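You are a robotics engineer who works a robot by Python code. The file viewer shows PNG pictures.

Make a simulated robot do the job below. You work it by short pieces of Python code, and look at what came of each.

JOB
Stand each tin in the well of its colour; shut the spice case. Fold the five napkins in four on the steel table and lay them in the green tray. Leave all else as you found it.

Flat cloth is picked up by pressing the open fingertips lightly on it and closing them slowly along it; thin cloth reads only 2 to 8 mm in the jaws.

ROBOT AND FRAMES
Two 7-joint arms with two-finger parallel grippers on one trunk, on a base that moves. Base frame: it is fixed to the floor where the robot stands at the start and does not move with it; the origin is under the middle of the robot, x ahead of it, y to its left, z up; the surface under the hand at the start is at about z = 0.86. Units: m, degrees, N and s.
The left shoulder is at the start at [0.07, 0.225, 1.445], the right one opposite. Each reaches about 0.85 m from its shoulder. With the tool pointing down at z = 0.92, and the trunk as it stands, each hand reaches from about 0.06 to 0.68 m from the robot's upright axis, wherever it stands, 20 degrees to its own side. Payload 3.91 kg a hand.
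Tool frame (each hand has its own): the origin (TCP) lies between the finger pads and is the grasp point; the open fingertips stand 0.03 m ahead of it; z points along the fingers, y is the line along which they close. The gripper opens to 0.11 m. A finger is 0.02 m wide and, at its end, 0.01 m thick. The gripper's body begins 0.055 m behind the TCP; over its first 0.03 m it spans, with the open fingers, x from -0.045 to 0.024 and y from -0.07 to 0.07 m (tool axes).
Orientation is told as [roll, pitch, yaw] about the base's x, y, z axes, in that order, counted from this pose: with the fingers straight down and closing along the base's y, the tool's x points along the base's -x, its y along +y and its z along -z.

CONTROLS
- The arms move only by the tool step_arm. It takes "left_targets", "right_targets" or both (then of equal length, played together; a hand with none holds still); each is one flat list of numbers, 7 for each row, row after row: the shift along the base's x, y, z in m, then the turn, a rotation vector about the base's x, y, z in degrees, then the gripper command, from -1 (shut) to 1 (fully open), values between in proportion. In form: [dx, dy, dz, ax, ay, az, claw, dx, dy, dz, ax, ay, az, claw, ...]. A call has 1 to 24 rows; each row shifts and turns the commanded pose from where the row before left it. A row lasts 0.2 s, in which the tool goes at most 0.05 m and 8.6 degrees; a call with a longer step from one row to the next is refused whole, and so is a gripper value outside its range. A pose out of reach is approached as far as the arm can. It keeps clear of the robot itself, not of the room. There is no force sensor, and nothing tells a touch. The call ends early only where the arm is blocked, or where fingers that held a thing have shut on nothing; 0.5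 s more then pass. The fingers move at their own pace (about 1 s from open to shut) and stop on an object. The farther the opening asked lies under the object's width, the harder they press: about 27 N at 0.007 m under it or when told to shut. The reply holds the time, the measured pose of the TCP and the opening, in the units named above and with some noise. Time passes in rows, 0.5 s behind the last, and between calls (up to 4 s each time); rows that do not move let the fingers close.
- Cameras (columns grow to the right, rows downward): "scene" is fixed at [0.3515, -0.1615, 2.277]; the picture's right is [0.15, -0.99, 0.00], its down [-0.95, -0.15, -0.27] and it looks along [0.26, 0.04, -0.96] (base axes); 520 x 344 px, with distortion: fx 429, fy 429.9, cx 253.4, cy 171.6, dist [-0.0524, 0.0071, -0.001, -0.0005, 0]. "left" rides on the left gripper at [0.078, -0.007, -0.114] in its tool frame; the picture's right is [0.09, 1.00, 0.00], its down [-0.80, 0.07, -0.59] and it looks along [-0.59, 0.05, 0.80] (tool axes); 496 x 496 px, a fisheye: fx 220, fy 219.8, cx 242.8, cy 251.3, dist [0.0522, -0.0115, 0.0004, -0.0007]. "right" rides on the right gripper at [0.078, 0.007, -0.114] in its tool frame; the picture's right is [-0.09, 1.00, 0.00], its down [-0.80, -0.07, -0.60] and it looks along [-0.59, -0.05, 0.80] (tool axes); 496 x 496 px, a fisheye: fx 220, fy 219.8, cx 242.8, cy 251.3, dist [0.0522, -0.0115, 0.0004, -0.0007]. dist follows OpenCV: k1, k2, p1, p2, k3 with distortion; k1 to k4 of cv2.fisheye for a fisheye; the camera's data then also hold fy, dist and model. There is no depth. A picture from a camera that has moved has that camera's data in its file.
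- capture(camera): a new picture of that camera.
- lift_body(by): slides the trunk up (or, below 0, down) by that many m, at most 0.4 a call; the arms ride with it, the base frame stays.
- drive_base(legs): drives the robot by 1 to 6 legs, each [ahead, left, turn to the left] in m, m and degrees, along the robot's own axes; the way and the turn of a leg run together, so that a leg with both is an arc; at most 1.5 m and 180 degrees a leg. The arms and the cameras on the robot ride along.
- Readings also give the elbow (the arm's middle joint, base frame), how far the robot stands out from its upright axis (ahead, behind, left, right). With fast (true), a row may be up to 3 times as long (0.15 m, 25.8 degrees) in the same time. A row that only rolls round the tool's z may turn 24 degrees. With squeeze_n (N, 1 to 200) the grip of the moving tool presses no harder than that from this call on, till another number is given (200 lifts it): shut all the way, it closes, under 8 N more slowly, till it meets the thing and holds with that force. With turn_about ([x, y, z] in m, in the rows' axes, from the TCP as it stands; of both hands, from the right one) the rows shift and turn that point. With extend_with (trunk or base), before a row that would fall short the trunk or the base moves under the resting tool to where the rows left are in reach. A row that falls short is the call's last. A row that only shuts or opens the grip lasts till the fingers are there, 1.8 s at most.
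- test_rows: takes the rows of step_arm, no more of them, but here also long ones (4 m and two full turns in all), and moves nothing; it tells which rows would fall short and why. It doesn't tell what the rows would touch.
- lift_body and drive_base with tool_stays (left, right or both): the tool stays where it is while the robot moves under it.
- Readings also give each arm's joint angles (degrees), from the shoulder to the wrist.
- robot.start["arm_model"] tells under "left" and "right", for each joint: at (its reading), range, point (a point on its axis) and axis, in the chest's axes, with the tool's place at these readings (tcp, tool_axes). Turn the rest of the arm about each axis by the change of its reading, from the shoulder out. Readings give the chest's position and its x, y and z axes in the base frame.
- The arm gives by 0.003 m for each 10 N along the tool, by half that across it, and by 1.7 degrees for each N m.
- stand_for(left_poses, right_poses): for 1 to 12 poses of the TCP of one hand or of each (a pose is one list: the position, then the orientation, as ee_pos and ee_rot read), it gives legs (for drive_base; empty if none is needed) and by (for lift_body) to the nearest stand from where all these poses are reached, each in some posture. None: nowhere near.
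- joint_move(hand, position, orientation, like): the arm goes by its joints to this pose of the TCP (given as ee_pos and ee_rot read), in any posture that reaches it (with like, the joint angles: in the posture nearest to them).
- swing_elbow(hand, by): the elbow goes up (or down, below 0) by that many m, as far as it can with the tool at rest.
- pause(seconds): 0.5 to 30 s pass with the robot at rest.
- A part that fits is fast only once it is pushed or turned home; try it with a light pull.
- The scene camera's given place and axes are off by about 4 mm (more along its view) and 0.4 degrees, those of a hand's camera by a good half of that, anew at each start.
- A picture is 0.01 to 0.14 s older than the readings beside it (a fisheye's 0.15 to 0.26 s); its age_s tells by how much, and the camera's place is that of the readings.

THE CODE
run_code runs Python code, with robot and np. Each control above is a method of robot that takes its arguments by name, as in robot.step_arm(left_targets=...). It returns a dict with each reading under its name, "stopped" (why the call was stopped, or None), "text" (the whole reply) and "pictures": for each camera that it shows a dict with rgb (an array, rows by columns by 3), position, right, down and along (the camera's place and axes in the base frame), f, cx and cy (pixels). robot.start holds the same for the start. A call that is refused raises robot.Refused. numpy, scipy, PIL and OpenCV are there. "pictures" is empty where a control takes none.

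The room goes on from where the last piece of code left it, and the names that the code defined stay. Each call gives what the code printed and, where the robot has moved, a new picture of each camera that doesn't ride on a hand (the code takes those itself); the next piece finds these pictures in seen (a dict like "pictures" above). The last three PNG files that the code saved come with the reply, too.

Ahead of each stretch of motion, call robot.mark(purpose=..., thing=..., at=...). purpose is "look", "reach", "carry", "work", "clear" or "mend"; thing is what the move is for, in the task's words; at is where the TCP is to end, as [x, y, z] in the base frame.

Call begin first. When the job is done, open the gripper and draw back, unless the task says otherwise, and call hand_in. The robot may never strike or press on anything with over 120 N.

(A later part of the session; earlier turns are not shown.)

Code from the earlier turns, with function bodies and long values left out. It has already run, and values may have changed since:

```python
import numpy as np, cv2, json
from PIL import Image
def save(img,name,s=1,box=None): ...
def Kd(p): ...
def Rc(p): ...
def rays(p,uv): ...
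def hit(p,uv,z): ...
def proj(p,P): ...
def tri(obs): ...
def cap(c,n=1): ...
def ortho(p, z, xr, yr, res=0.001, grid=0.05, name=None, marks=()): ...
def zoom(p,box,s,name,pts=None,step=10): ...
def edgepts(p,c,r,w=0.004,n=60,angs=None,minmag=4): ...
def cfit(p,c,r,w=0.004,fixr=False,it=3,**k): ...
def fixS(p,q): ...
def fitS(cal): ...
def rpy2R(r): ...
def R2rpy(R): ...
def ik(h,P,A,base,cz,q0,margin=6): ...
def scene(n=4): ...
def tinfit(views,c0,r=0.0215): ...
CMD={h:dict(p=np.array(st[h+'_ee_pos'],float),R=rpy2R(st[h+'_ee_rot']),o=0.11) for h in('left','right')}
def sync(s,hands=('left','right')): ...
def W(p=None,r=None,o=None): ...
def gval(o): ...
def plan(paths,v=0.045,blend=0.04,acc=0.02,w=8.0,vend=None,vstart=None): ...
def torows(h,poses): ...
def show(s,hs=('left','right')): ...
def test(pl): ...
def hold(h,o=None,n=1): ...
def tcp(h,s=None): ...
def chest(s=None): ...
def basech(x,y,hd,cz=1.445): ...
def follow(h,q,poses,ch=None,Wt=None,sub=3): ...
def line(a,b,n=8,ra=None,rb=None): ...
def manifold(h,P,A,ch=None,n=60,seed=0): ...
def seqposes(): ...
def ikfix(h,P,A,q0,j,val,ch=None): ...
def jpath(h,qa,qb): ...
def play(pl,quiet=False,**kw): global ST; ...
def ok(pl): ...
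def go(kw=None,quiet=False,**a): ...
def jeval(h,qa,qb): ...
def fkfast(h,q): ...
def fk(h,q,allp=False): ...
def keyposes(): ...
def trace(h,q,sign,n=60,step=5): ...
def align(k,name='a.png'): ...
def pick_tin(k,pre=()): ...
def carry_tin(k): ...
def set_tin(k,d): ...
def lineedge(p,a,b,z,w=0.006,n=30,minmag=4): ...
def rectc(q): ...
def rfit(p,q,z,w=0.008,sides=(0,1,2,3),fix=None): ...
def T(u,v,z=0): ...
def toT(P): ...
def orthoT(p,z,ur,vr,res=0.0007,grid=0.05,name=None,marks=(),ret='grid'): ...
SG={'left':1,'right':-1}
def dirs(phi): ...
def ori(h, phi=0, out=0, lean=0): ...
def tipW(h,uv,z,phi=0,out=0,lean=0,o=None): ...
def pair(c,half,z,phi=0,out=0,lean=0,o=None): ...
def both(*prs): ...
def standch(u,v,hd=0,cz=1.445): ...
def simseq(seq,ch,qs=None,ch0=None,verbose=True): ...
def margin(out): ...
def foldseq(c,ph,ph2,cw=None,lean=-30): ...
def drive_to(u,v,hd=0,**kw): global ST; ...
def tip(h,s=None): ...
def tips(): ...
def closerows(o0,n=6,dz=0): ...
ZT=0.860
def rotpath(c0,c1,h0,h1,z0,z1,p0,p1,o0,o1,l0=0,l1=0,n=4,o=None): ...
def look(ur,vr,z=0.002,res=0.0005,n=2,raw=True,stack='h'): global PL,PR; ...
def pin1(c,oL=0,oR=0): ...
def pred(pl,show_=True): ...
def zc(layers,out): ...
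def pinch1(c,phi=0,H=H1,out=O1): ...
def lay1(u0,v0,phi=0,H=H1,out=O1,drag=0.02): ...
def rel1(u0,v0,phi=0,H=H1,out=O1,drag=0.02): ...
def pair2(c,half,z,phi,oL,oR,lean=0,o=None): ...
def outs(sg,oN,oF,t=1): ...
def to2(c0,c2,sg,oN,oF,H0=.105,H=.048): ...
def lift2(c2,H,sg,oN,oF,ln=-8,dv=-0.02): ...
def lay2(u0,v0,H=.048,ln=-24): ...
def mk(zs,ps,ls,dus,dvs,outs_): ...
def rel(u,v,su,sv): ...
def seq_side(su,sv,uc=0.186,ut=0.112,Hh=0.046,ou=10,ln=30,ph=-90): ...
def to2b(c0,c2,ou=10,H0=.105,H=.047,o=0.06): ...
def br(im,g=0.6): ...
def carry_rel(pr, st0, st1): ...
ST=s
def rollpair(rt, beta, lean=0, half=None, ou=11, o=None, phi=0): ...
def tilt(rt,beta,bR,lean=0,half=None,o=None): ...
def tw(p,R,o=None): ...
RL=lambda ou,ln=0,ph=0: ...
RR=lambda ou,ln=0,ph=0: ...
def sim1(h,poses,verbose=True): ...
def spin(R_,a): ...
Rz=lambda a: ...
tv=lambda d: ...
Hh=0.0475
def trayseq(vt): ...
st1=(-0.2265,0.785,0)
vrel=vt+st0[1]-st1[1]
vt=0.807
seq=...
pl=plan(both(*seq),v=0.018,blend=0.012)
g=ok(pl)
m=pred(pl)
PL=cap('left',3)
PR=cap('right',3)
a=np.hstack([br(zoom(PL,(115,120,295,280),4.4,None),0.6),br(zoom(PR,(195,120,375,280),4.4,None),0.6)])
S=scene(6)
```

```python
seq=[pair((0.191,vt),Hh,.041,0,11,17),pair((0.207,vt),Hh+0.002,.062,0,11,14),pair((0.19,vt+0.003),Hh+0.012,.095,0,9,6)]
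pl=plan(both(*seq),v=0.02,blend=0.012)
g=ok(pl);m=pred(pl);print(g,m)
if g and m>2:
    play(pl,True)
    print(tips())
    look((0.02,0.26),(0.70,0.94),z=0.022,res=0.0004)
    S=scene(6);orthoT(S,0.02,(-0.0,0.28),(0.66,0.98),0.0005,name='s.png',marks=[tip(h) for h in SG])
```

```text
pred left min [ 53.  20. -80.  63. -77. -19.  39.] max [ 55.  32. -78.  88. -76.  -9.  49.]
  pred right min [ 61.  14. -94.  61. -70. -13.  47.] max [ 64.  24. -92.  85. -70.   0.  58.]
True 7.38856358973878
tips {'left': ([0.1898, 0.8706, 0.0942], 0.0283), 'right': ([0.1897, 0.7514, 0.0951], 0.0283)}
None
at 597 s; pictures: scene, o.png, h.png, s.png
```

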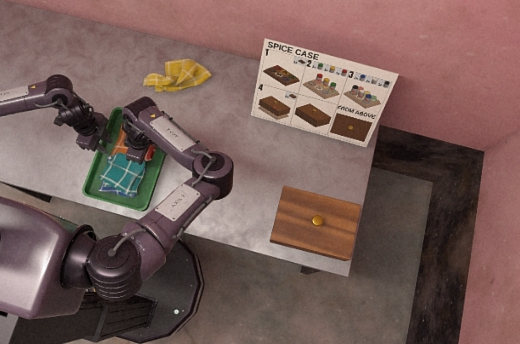

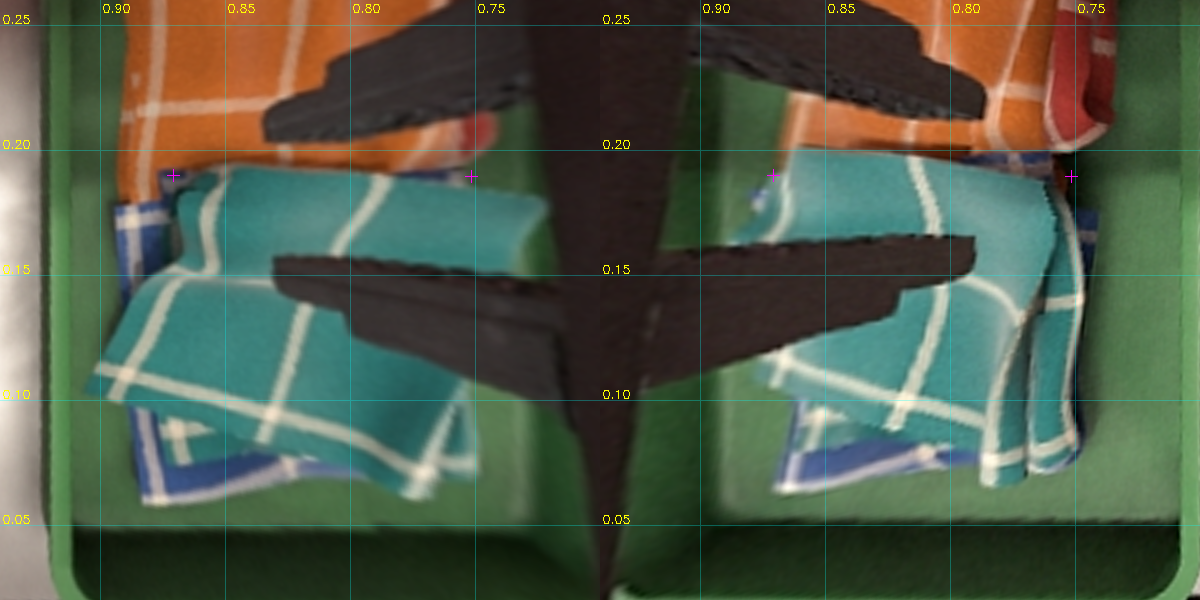

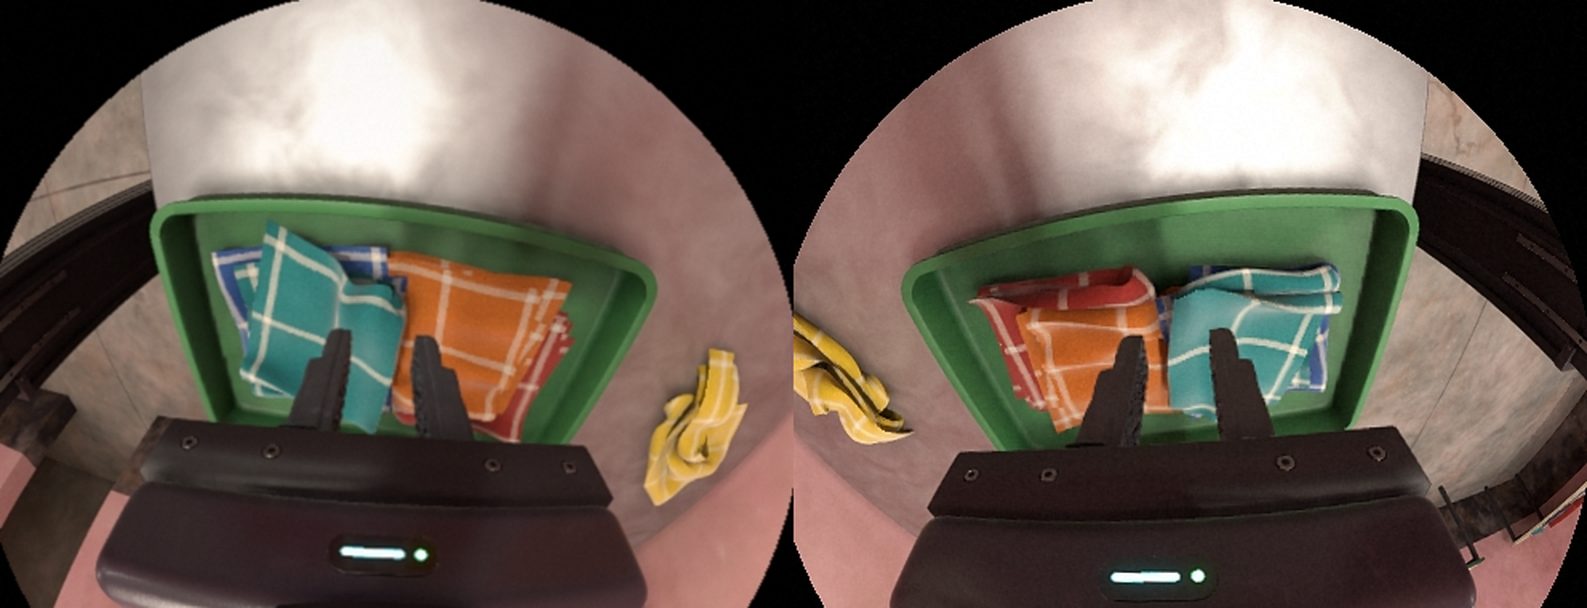

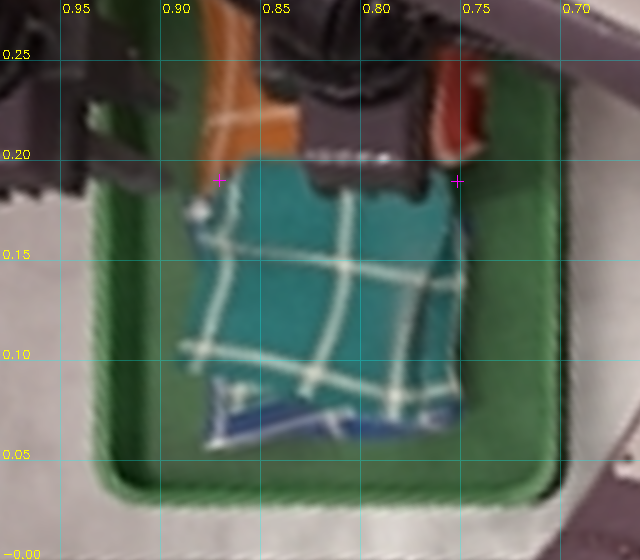

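```python
PL=cap('left',6);PR=cap('right',6);S=scene(8)
Image.fromarray(br(zoom(PL,(125,130,265,270),7,None),0.6)).save('h.png')
Image.fromarray(br(zoom(PR,(220,150,350,280),7,None),0.6)).save('o.png')
Image.fromarray(br(zoom(S,(90,140,155,205),14,None),0.8)).save('s.png')
```

```text
at 597 s; pictures: h.png, o.png, s.png
```

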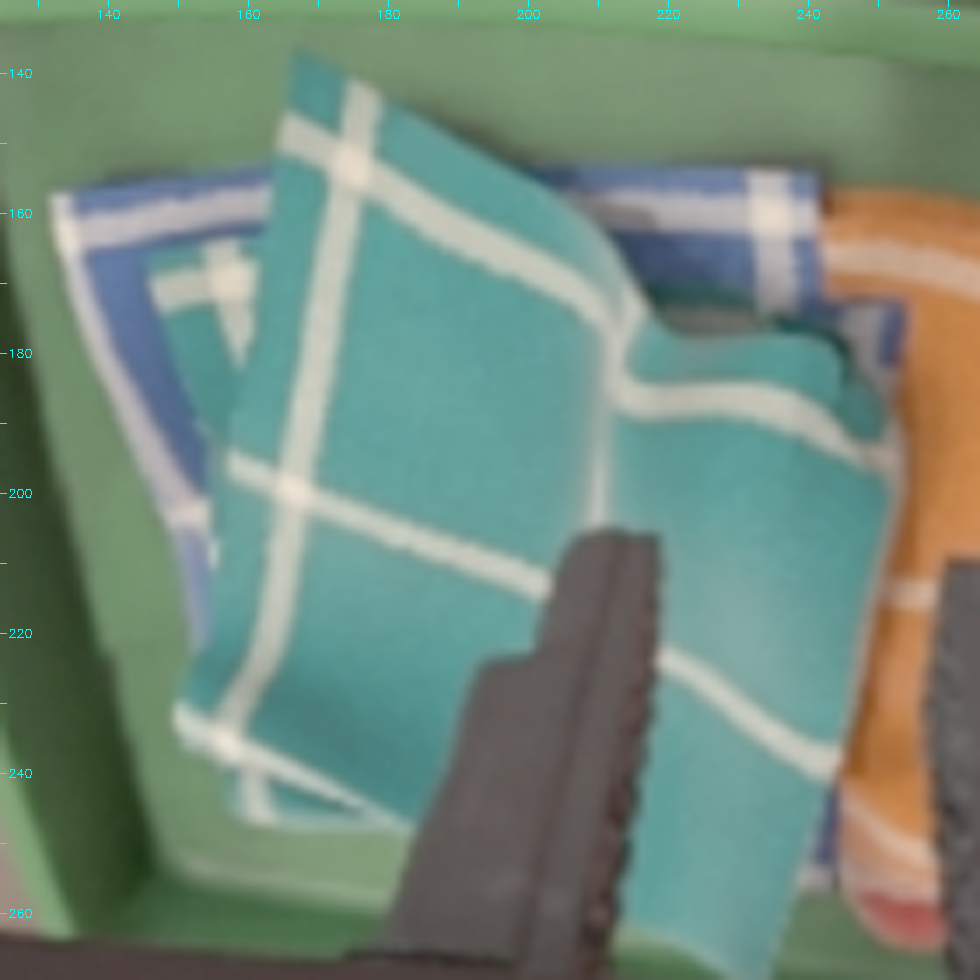

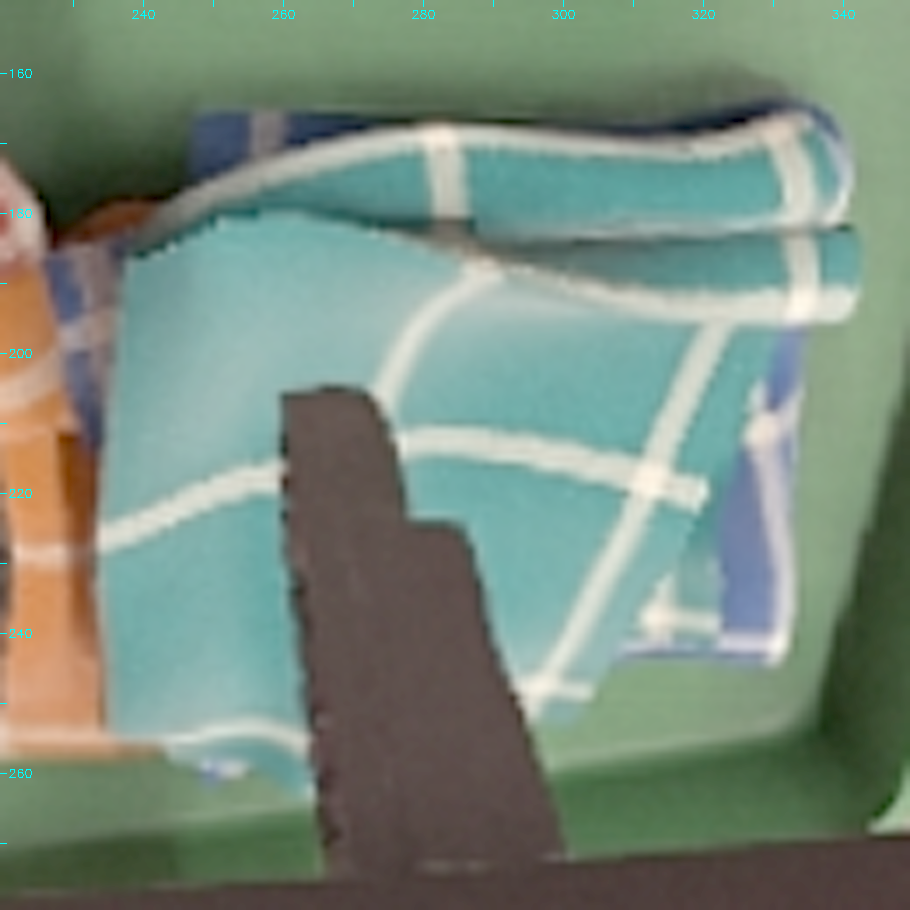

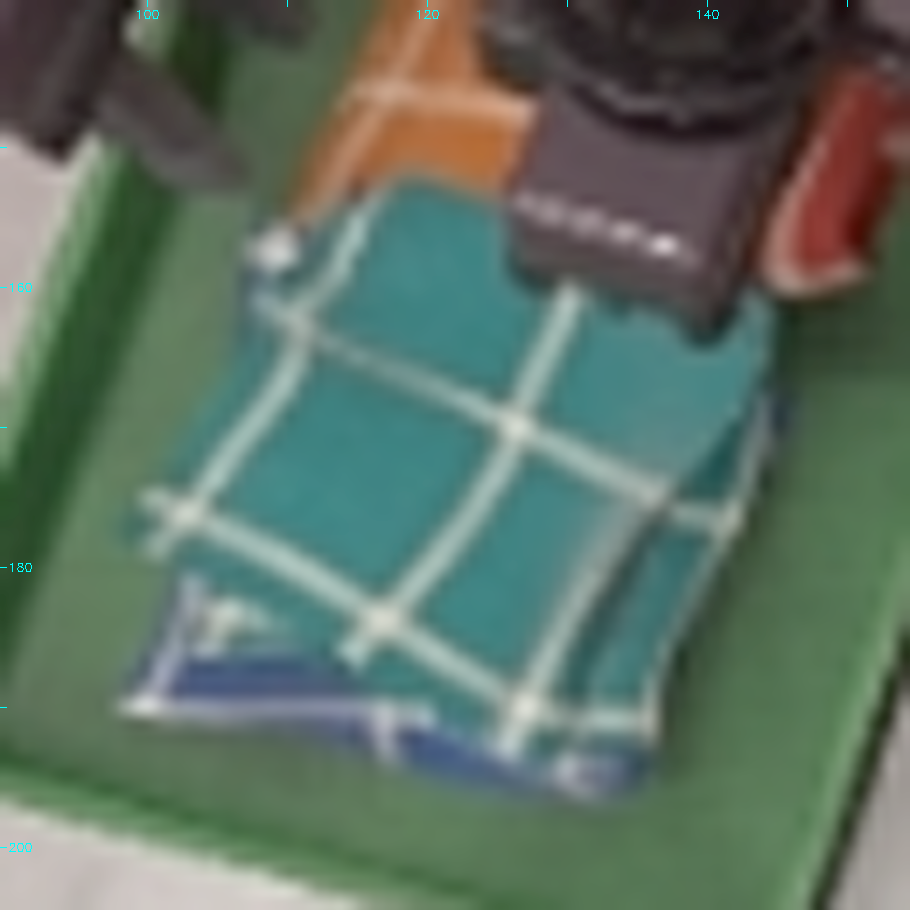

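```python
P3={'top corner cross':[(PL,(174.5,153)),(PR,(296.5,248)),(S,(102.8,176.3))],
'top corner':[(PL,(166.7,136.5)),(S,(97.5,177.5))],
'2nd corner cross':[(PL,(157,169.5)),(PR,(313,237.5)),(S,(105.5,183.7))],
'top mid cross':[(PL,(166,199.5)),(PR,(312.7,218)),(S,(116.8,184))],
'hump cross':[(PL,(212,177)),(S,(110.5,163))],
'top right cross':[(PL,(156.7,235.5)),(PR,(334,192.5)),(S,(127,190))],
'flange mid':[(PL,(244,238.5)),(PR,(233.5,226.5))],
'flange left':[(PL,(252,195.5)),(PR,(236,255)),(S,(116.3,153.7))],
'blue corner':[(PL,(133.5,162)),(PR,(330,241.5)),(S,(100,190))],
'blue mid':[(PL,(151.5,203)),(PR,(328.5,211)),(S,(117,190.5))],
'centre cross':[(PR,(272,212.5)),(S,(126.3,170))]}
for k,o in P3.items():
    X,res=tri(o);print(k,toT(X).round(3),[list(r) for r in res])
```

```text
top corner cross [0.107 0.884 0.007] [[np.float64(3.1), np.float64(0.0)], [np.float64(2.0), np.float64(0.2)], [np.float64(-0.1), np.float64(0.0)]]
top corner [0.098 0.901 0.007] [[np.float64(1.4), np.float64(1.0)], [np.float64(-0.5), np.float64(0.3)]]
2nd corner cross [0.085 0.865 0.01 ] [[np.float64(2.6), np.float64(-0.3)], [np.float64(2.0), np.float64(0.4)], [np.float64(-0.0), np.float64(0.0)]]
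top mid cross [0.093 0.826 0.014] [[np.float64(2.5), np.float64(0.1)], [np.float64(1.6), np.float64(0.4)], [np.float64(-0.2), np.float64(0.2)]]
hump cross [0.153 0.868 0.027] [[np.float64(2.3), np.float64(1.3)], [np.float64(-0.6), np.float64(0.6)]]
top right cross [0.079 0.779 0.03 ] [[np.float64(2.3), np.float64(0.2)], [np.float64(1.3), np.float64(1.0)], [np.float64(-0.2), np.float64(0.4)]]
flange mid [0.194 0.802 0.038] [[np.float64(3.1), np.float64(0.5)], [np.float64(3.3), np.float64(-0.4)]]
flange left [0.195 0.856 0.03 ] [[np.float64(1.9), np.float64(-0.9)], [np.float64(4.0), np.float64(-0.1)], [np.float64(0.7), np.float64(-0.8)]]
blue corner [0.058 0.874 0.014] [[np.float64(2.9), np.float64(0.0)], [np.float64(1.6), np.float64(0.5)], [np.float64(-0.3), np.float64(0.1)]]
blue mid [0.072 0.818 0.013] [[np.float64(2.5), np.float64(0.2)], [np.float64(1.4), np.float64(0.5)], [np.float64(-0.3), np.float64(0.3)]]
centre cross [0.149 0.811 0.01 ] [[np.float64(-0.3), np.float64(0.5)], [np.float64(0.1), np.float64(0.2)]]
at 597 s; pictures: none, as the robot has not moved
```

```python
robot.mark(purpose='mend',thing='teal napkin (smooth the top layer)',at=[float(x) for x in T(0.12,0.866,0.047)])
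pa=[tipW('left',(0.179,0.867),0.052,0,8,-4,0.004),tipW('left',(0.175,0.866),0.0205,0,8,-8,0.004),tipW('left',(0.15,0.865),0.0185,0,8,-10,0.004),tipW('left',(0.118,0.862),0.018,0,8,-10,0.004)]
pl=plan({'left':pa},v=0.012,blend=0.006)
g=ok(pl);m=pred(pl);print(g,m,len(pl['left']))
if g and m>2:
    play(pl,True)
    print(tips())
    PL=cap('left',4);S=scene(6)
    Image.fromarray(br(zoom(PL,(150,130,340,280),5,None),0.6)).save('h.png')
    orthoT(S,0.015,(-0.0,0.28),(0.66,0.98),0.0005,name='s.png',marks=[tip(h) for h in SG])
```

```text
pred left min [ 45.  33. -95.  90. -71. -42.  41.] max [ 56.  39. -84. 102. -44. -20.  50.]
True 13.122048289462029 12
tips {'left': ([0.1171, 0.8634, 0.0175], 0.0043), 'right': ([0.1895, 0.7517, 0.0952], 0.0283)}
None
at 600 s; pictures: scene, h.png, s.png
```

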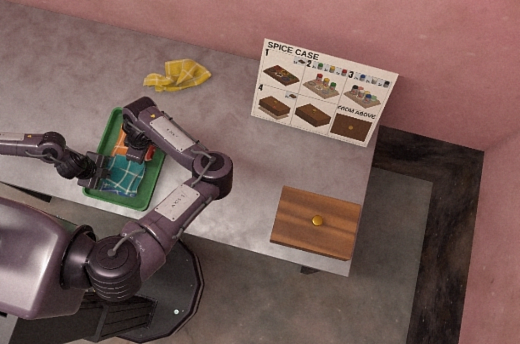

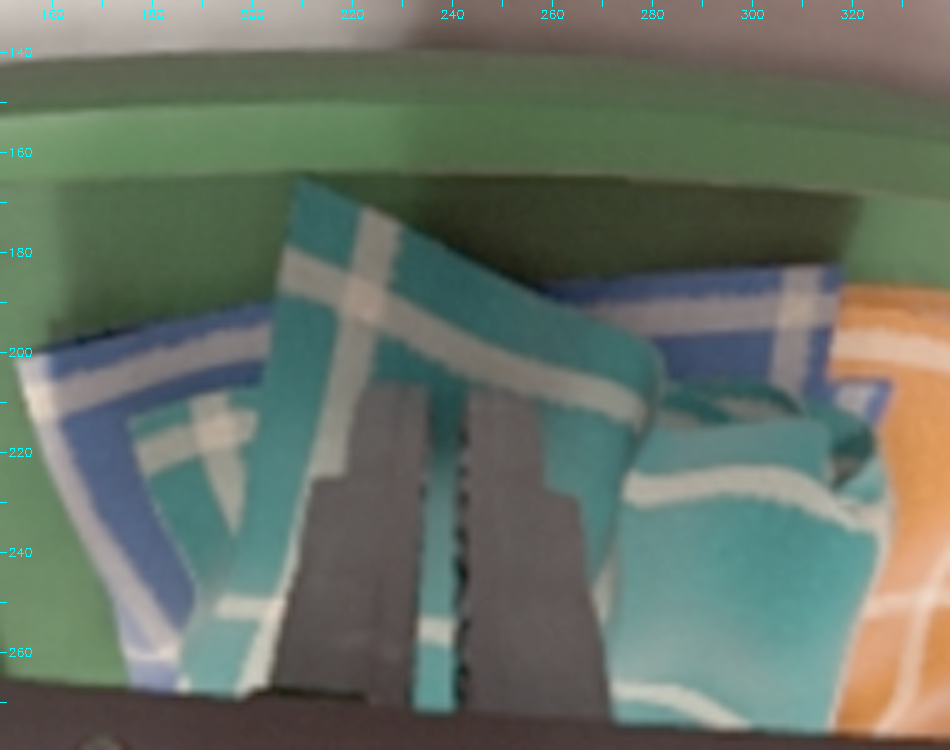

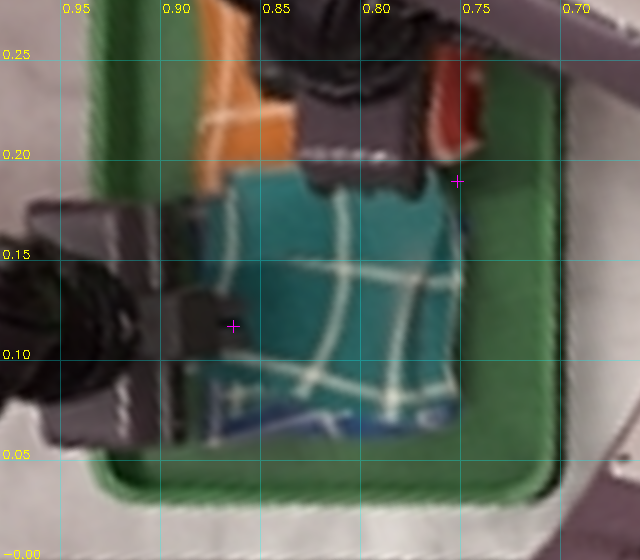

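```python
robot.mark(purpose='mend',thing='teal napkin (top corner)',at=[float(x) for x in T(0.115,0.883,0.038)])
print(toT(hit(PL,(222.5,188),ZT+0.008)).round(4),toT(hit(PL,(209.5,165),ZT+0.006)).round(4),toT(hit(PL,(192,215),ZT+0.010)).round(4),toT(hit(PL,(282,203),ZT+0.018)).round(4),toT(hit(PL,(262,187),ZT+0.008)).round(4))
go(left=[tipW('left',(0.116,0.872),0.023,0,10,-5,0.015),tipW('left',(0.1145,0.882),0.02,0,12,-2,0.024),tipW('left',(0.1145,0.883),0.013,0,12,-2,0.024)],v=0.01,blend=0.004,quiet=True)
print(tips())
PL=cap('left',4)
Image.fromarray(br(zoom(PL,(150,150,340,280),5,None),0.55)).save('h.png')
Image.fromarray(br(orthoT(PL,0.008,(0.04,0.21),(0.82,0.93),0.0002,grid=0.01,marks=[tip('left')]),0.6)).save('o.png')
```

```text
[0.1024 0.8854 0.008 ] [0.0932 0.9023 0.006 ] [0.0799 0.8643 0.01  ] [0.1451 0.8788 0.018 ] [0.1312 0.8862 0.008 ]
tips {'left': ([0.1145, 0.8839, 0.0126], 0.0234), 'right': ([0.1896, 0.7516, 0.0952], 0.0283)}
None
at 601 s; pictures: scene, h.png, o.png
```

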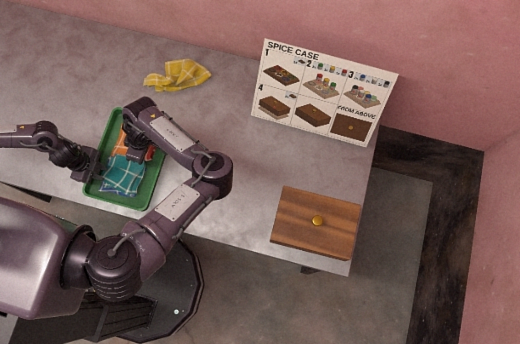

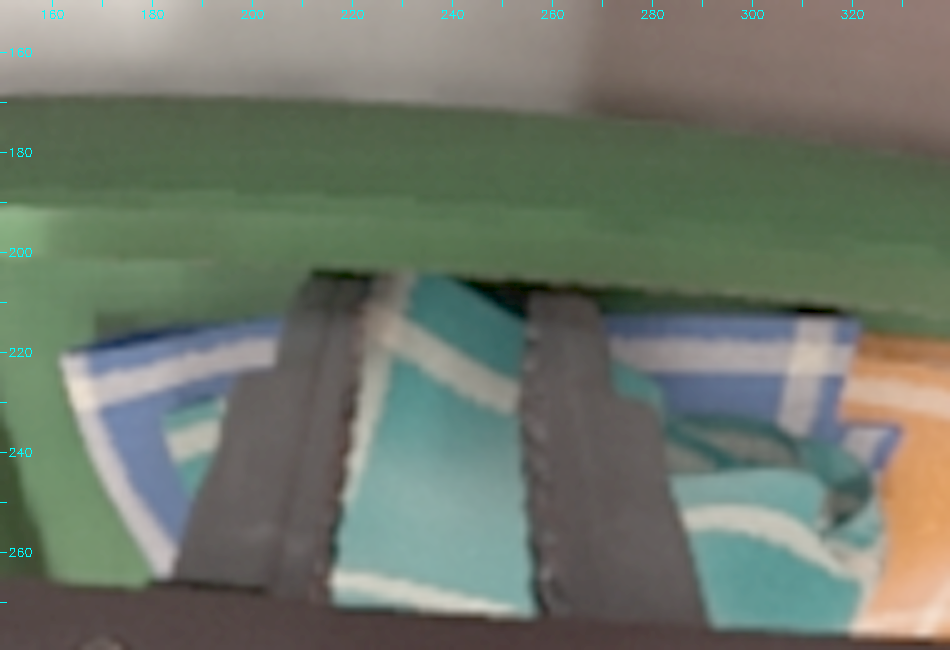

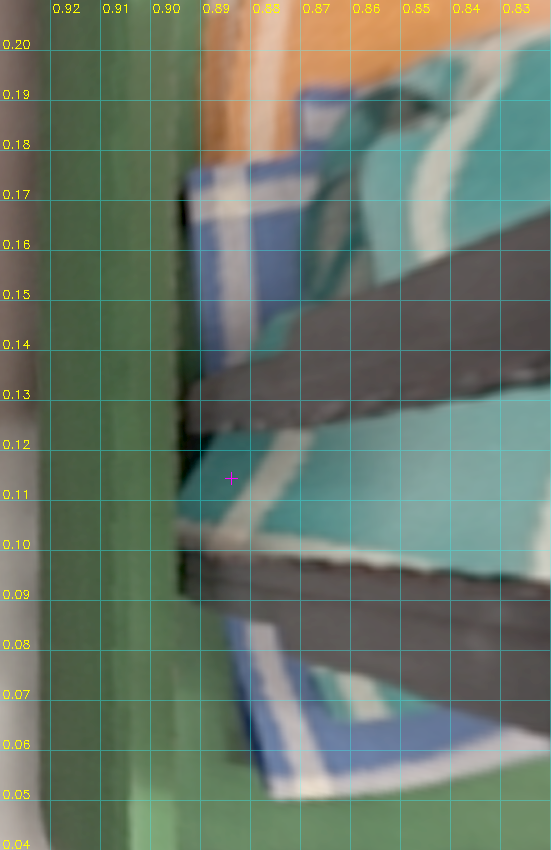

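```python
go(left=[tipW('left',(0.115,0.875),0.013,0,12,-1,0.024),tipW('left',(0.115,0.875),0.0082,0,12,-1,0.024)],v=0.006,blend=0.002,quiet=True)
print(tips())
c_=CMD['left'];play({'left':[(c_['p'],c_['R'],o) for o in (0.019,0.014,0.0)]},True)
print(tips())
PL=cap('left',4)
Image.fromarray(br(zoom(PL,(150,150,340,280),5,None),0.55)).save('h.png')
```

```text
tips {'left': ([0.1151, 0.8758, 0.0084], 0.0234), 'right': ([0.1896, 0.7516, 0.0953], 0.0283)}
None
tips {'left': ([0.1146, 0.8765, 0.0084], 0.0), 'right': ([0.1894, 0.7517, 0.0953], 0.0283)}
None
at 604 s; pictures: scene, h.png
```

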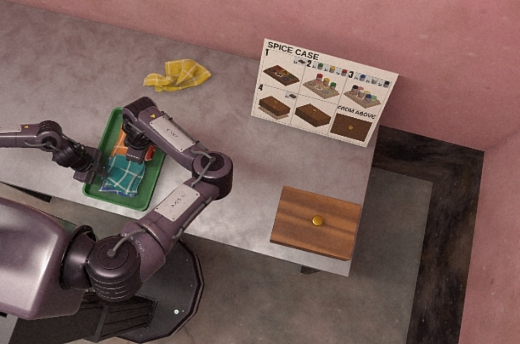

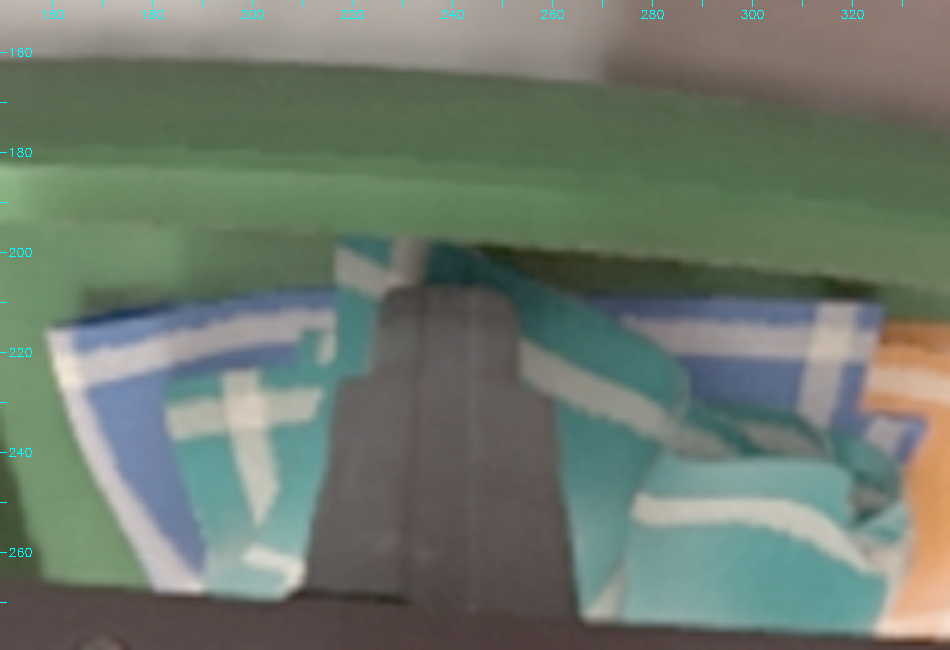

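```python
go(left=[tipW('left',(0.103,0.872),0.0082,0,12,-1)],v=0.005,quiet=True)
print(tips())
PL=cap('left',4)
Image.fromarray(br(zoom(PL,(150,150,340,280),5,None),0.55)).save('h.png')
Image.fromarray(br(orthoT(PL,0.008,(0.04,0.21),(0.82,0.93),0.0002,grid=0.01,marks=[tip('left')]),0.6)).save('o.png')
```

```text
tips {'left': ([0.1036, 0.8727, 0.0086], 0.0), 'right': ([0.1895, 0.7517, 0.0952], 0.0283)}
None
at 605 s; pictures: scene, h.png, o.png
```

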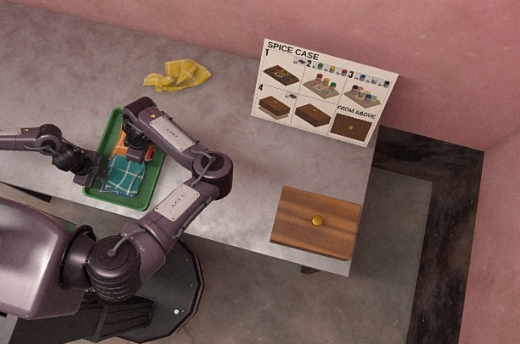

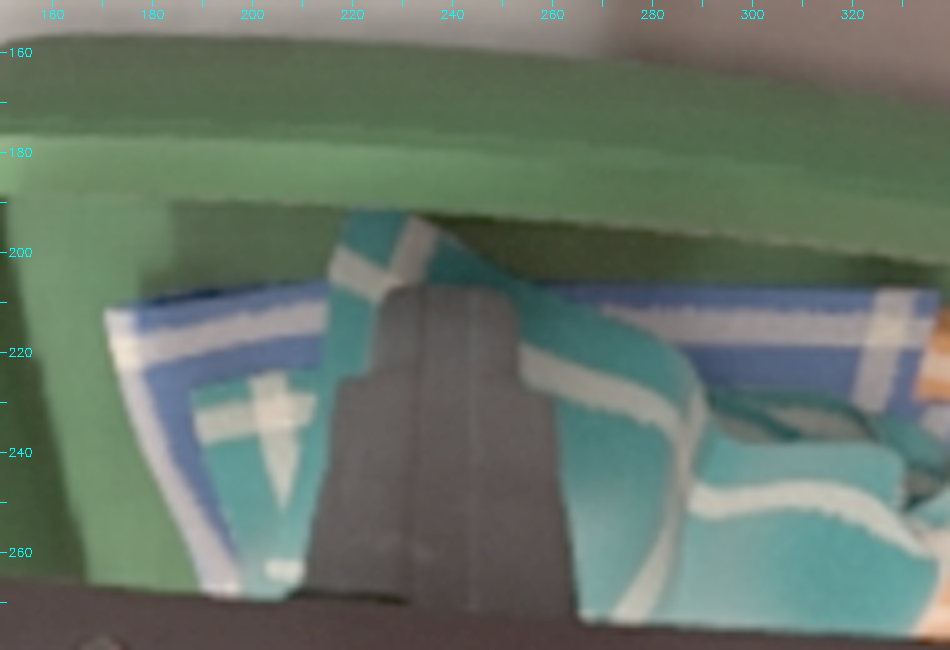

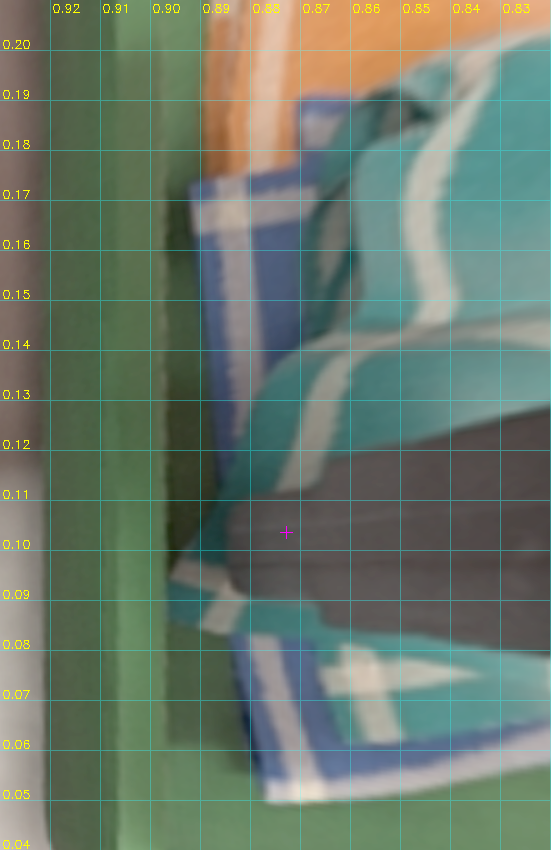

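```python
go(left=[tipW('left',(0.091,0.8635),0.0098,0,12,-1)],v=0.005,quiet=True)
print(tips())
PL=cap('left',4)
Image.fromarray(br(zoom(PL,(150,150,340,280),5,None),0.55)).save('h.png')
Image.fromarray(br(orthoT(PL,0.008,(0.04,0.21),(0.82,0.93),0.0002,grid=0.01,marks=[tip('left')]),0.6)).save('o.png')
```

```text
tips {'left': ([0.0904, 0.8641, 0.0093], 0.0), 'right': ([0.1896, 0.7517, 0.0953], 0.0283)}
None
at 606 s; pictures: scene, h.png, o.png
```

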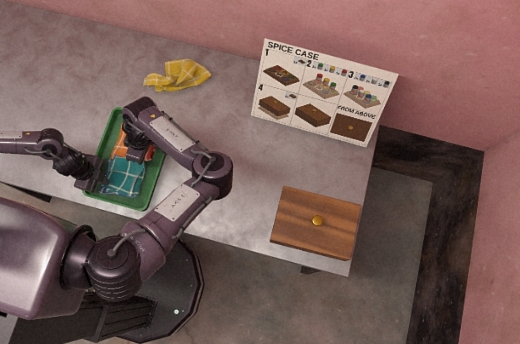

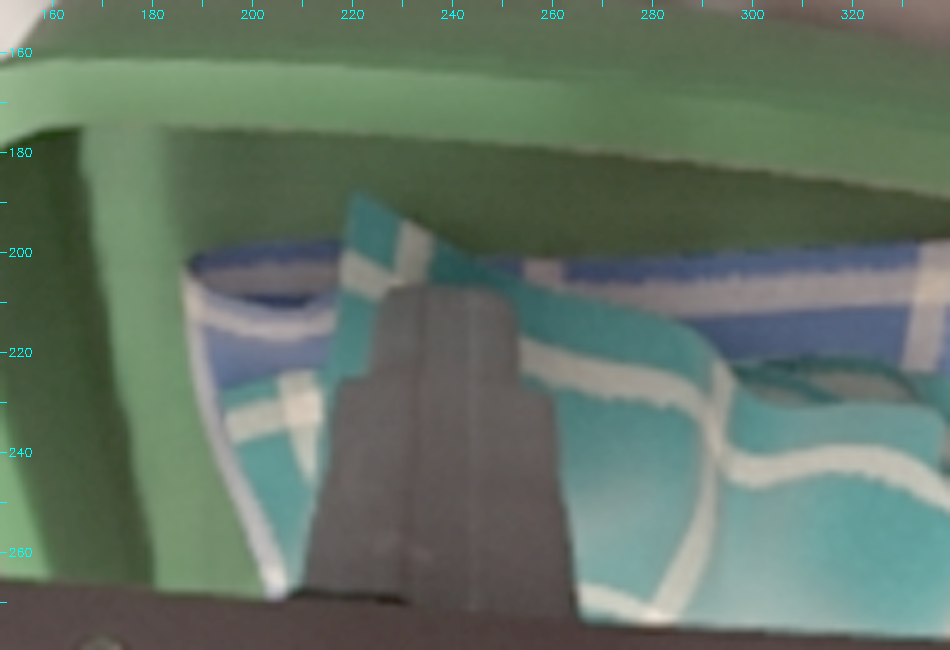

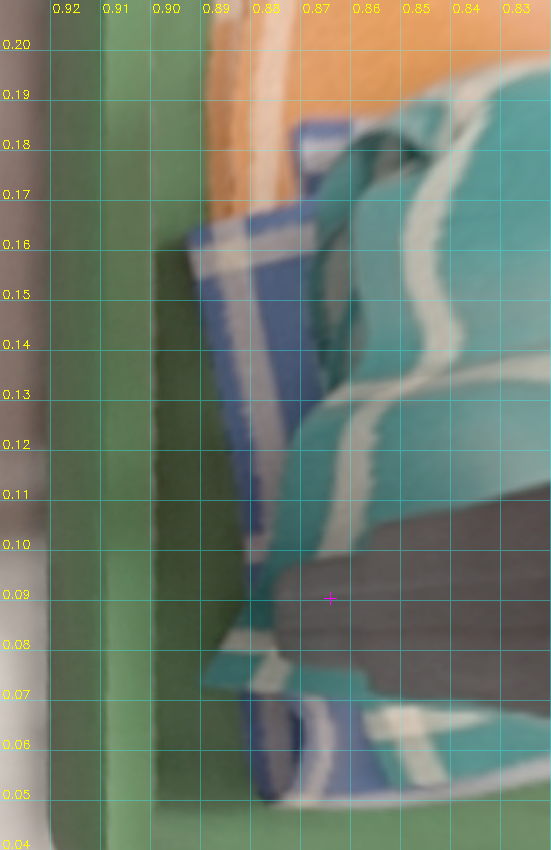

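```python
go(left=[tipW('left',(0.0915,0.864),0.0085,0,12,-1),tipW('left',(0.1015,0.869),0.0078,0,12,-1)],v=0.005,blend=0.001,quiet=True)
print(tips())
PL=cap('left',4)
Image.fromarray(br(orthoT(PL,0.008,(0.04,0.21),(0.82,0.93),0.0002,grid=0.01,marks=[tip('left')]),0.6)).save('o.png')
```

```text
tips {'left': ([0.1004, 0.869, 0.0085], 0.0), 'right': ([0.1894, 0.7516, 0.0952], 0.0283)}
None
at 607 s; pictures: scene, o.png
```

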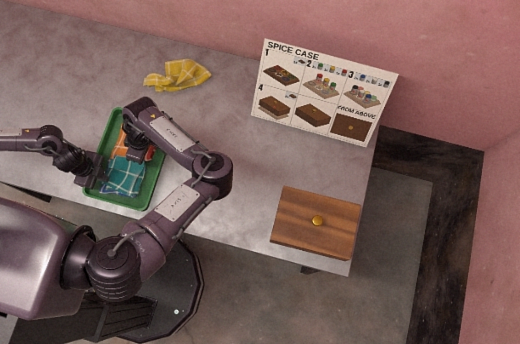

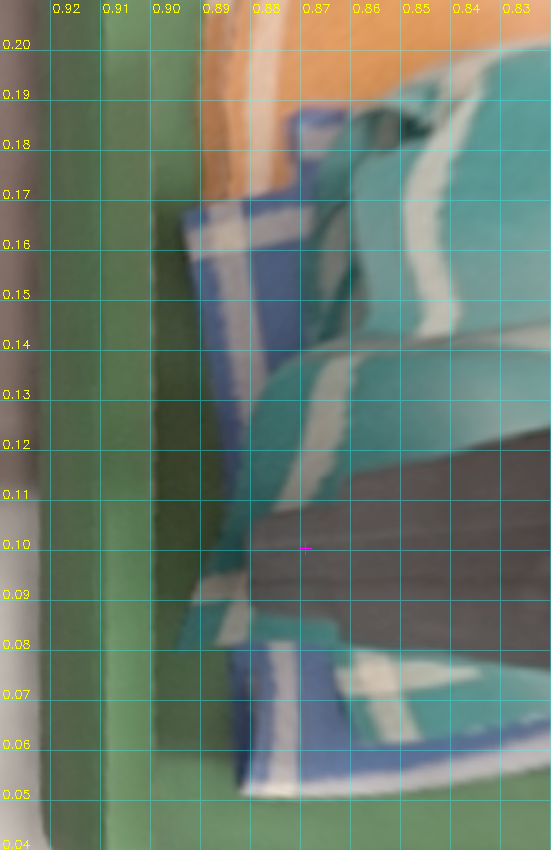

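```python
SY=scene(10)
st0=(*toT(np.array(ST['robot x, y, heading'][:2])),0);st1=(-0.055,0.85,0)
app={'left':tipW('left',(0.44,0.905),0.11,35,5,-8,0.035),'right':tipW('right',(0.515,0.745),0.11,45,0,-8,0.035)}
pre=carry_rel(app,st0,st1)
pl=plan({'left':[tipW('left',(0.1015,0.869),0.04,0,12,-1,0.0),tipW('left',(0.15,0.865),0.10,8,10,-5,0.02),pre['left']],'right':[W(),tipW('right',(0.23,0.73),0.10,10,5,0,0.03),pre['right']]},v=0.035,blend=0.03,vstart=0.004,acc=0.012)
print(ok(pl),pred(pl),len(pl['left']))
qs={h:follow(h,ST[h+'_joint angles'],pl[h],sub=1)[-1] for h in SG}
gr={'left':tipW('left',(0.48,0.855),0.0,90,10,0),'right':tipW('right',(0.56,0.795),0.0,113,-5,0)}
simseq([app,gr],standch(*st1),qs);
# wall position
for px in [(0,10),(130,32),(262,50),(400,75)]:
    print(px,toT(hit(SY,px,ZT)).round(3))
save(SY['rgb'],'s.png',2.4)
```

```text
pred left min [ 44.  21. -91.  79. -76. -36.  43.] max [ 58.  42. -80. 107. -50. -30.  85.]
  pred right min [  65.   20. -105.   65.  -69.  -13.   -0.] max [ 77.  24. -93.  85. -59.  -3.  58.]
True 8.215910878876926 11
[[  58.   20.  -80.   78.  -75.  -36.   84.   76.   20. -105.   64.  -59.   -3.   -1.]
 [  48.    1.  -74.   42.  -52.  -40.  108.   59.  -15. -189.    6.    1.   49.   -5.]]
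(0, 10) [ 0.633  1.518 -0.   ]
(130, 32) [ 0.669  0.986 -0.   ]
(262, 50) [ 0.726  0.481 -0.   ]
(400, 75) [ 0.764 -0.04  -0.   ]
at 607 s; pictures: scene, s.png
```

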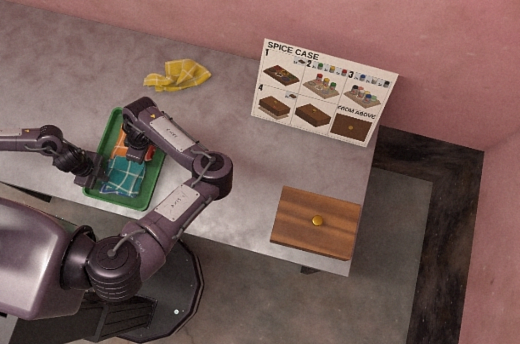

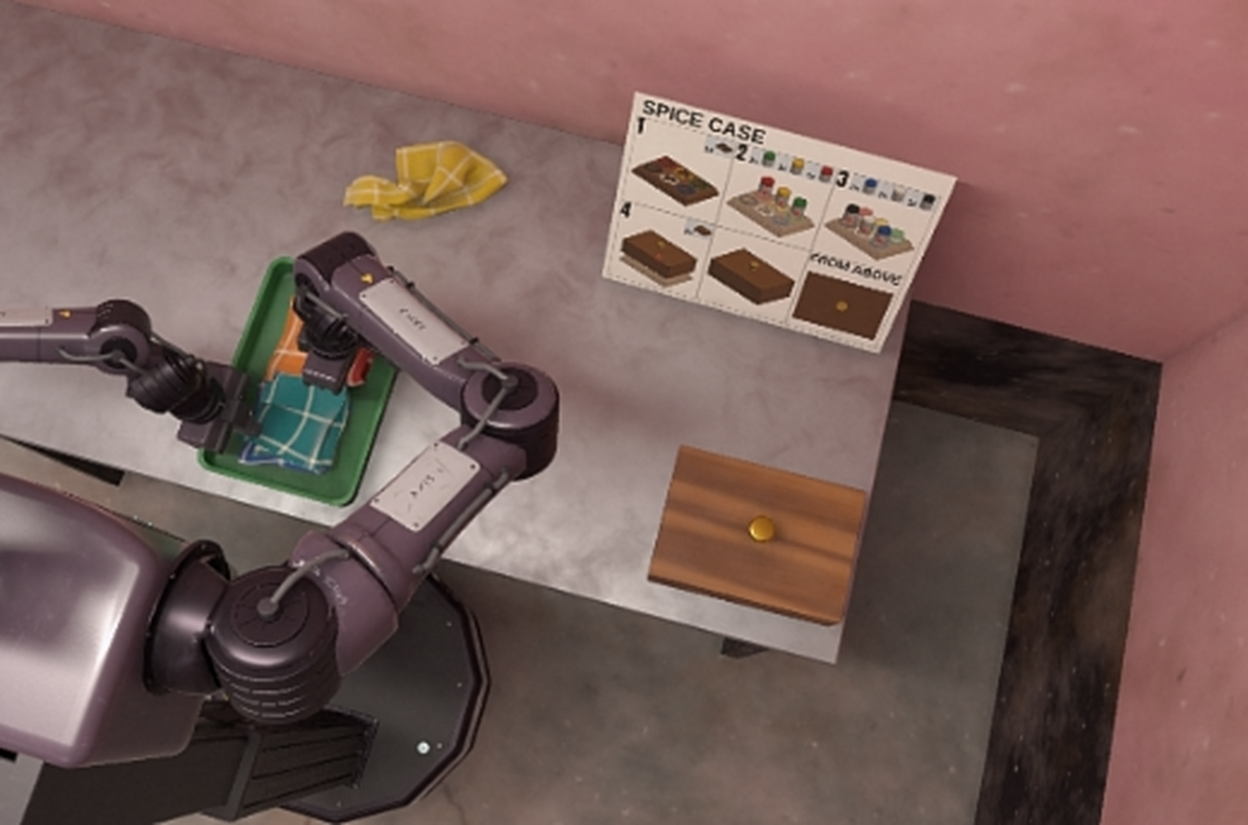

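```python
st1=(-0.055,0.92,0)
app={'left':tipW('left',(0.43,0.90),0.15,55,10,0,0.035),'right':tipW('right',(0.535,0.76),0.15,65,-6,0,0.035)}
pre=carry_rel(app,st0,st1)
pl=plan({'left':[tipW('left',(0.1015,0.869),0.04,0,12,-1,0.0),tipW('left',(0.15,0.85),0.11,10,10,-5,0.02),pre['left']],'right':[W(),tipW('right',(0.25,0.70),0.115,20,5,0,0.03),pre['right']]},v=0.035,blend=0.03,vstart=0.004,acc=0.012)
print(ok(pl),pred(pl),len(pl['left']))
qs={h:follow(h,ST[h+'_joint angles'],pl[h],sub=1)[-1] for h in SG}
gr={'left':tipW('left',(0.48,0.855),0.0,85,15,0),'right':tipW('right',(0.574,0.79),0.0,100,-3,0)}
for cz in (1.365,1.335):
    a2={h:W(np.array(w['p'])+[0,0,cz-1.445],w['r']) for h,w in app.items()}
    simseq([a2,gr],standch(*st1,cz=cz),qs);
```

```text
pred left min [ 44.  13. -91.  79. -80. -35.  43.] max [ 59.  42. -74. 107. -50. -30. 110.]
  pred right min [  65.   20. -109.   63.  -70.  -12.  -20.] max [ 84.  25. -93.  85. -66.  -1.  58.]
True 3.770505615441678 13
[[  59.   13.  -74.   78.  -80.  -35.  110.   84.   20. -110.   62.  -66.   -1.  -21.]
 [  55.   -2.  -77.   52.  -61.  -44.  120.   73.   -4. -128.   20.  -56.   25.  -62.]]
[[  59.   13.  -74.   78.  -80.  -35.  110.   84.   20. -110.   62.  -66.   -1.  -21.]
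 [  57.   -1.  -75.   56.  -67.  -45.  125.   79.    2. -123.   32.  -59.   20.  -60.]]
at 607 s; pictures: scene
```

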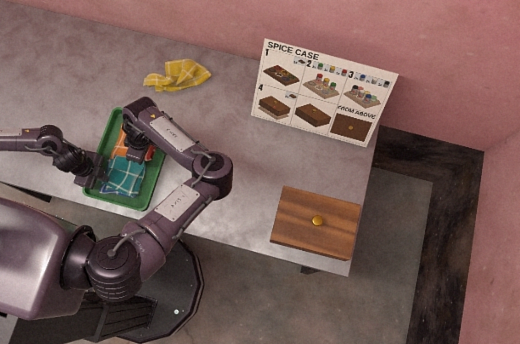

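```python
st1=(-0.042,0.92,0)
app={'left':tipW('left',(0.435,0.90),0.15,55,12,-5,0.035),'right':tipW('right',(0.54,0.76),0.15,65,-6,0,0.035)}
pre=carry_rel(app,st0,st1)
robot.mark(purpose='reach',thing='yellow napkin (two corners)',at=[float(x) for x in T(0.52,0.82,0.10)])
pl=plan({'left':[tipW('left',(0.1015,0.869),0.04,0,12,-1,0.0),tipW('left',(0.15,0.85),0.11,10,10,-8,0.02),pre['left']],'right':[W(),tipW('right',(0.25,0.70),0.115,20,5,0,0.03),pre['right']]},v=0.035,blend=0.03,vstart=0.004,acc=0.012)
g=ok(pl);m=pred(pl);print(g,m)
if g and m>2:
    play(pl,True)
    drive_to(*st1)
    print(tips(),ST['stands out'])
    PL=cap('left',4);PR=cap('right',4);save(br(np.hstack([PL['rgb'][:400],PR['rgb'][:400]]),0.8),'h.png',1.6)
    a=orthoT(PL,0.008,(0.42,0.66),(0.60,0.92),0.0004);b=orthoT(PR,0.008,(0.42,0.66),(0.60,0.92),0.0004);Image.fromarray(np.hstack([a,b])).save('o.png')
    S=scene(6);orthoT(S,0.015,(-0.0,0.38),(0.66,0.98),0.0005,name='s.png')
```

```text
pred left min [ 44.  13. -91.  83. -82. -43.  43.] max [ 57.  42. -75. 109. -50. -30. 114.]
  pred right min [  65.   22. -109.   66.  -70.  -12.  -19.] max [ 84.  25. -93.  85. -66.  -2.  58.]
True 2.1590637199293212
base [-0.042  0.92 ] -0.5999999999999996 None t 613.3
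tips {'left': ([0.4353, 0.9015, 0.1492], 0.0344), 'right': ([0.5403, 0.7614, 0.1506], 0.0353)}
None [0.66, 0.26, 0.34, 0.4]
at 613 s; pictures: scene, h.png, o.png, s.png
```

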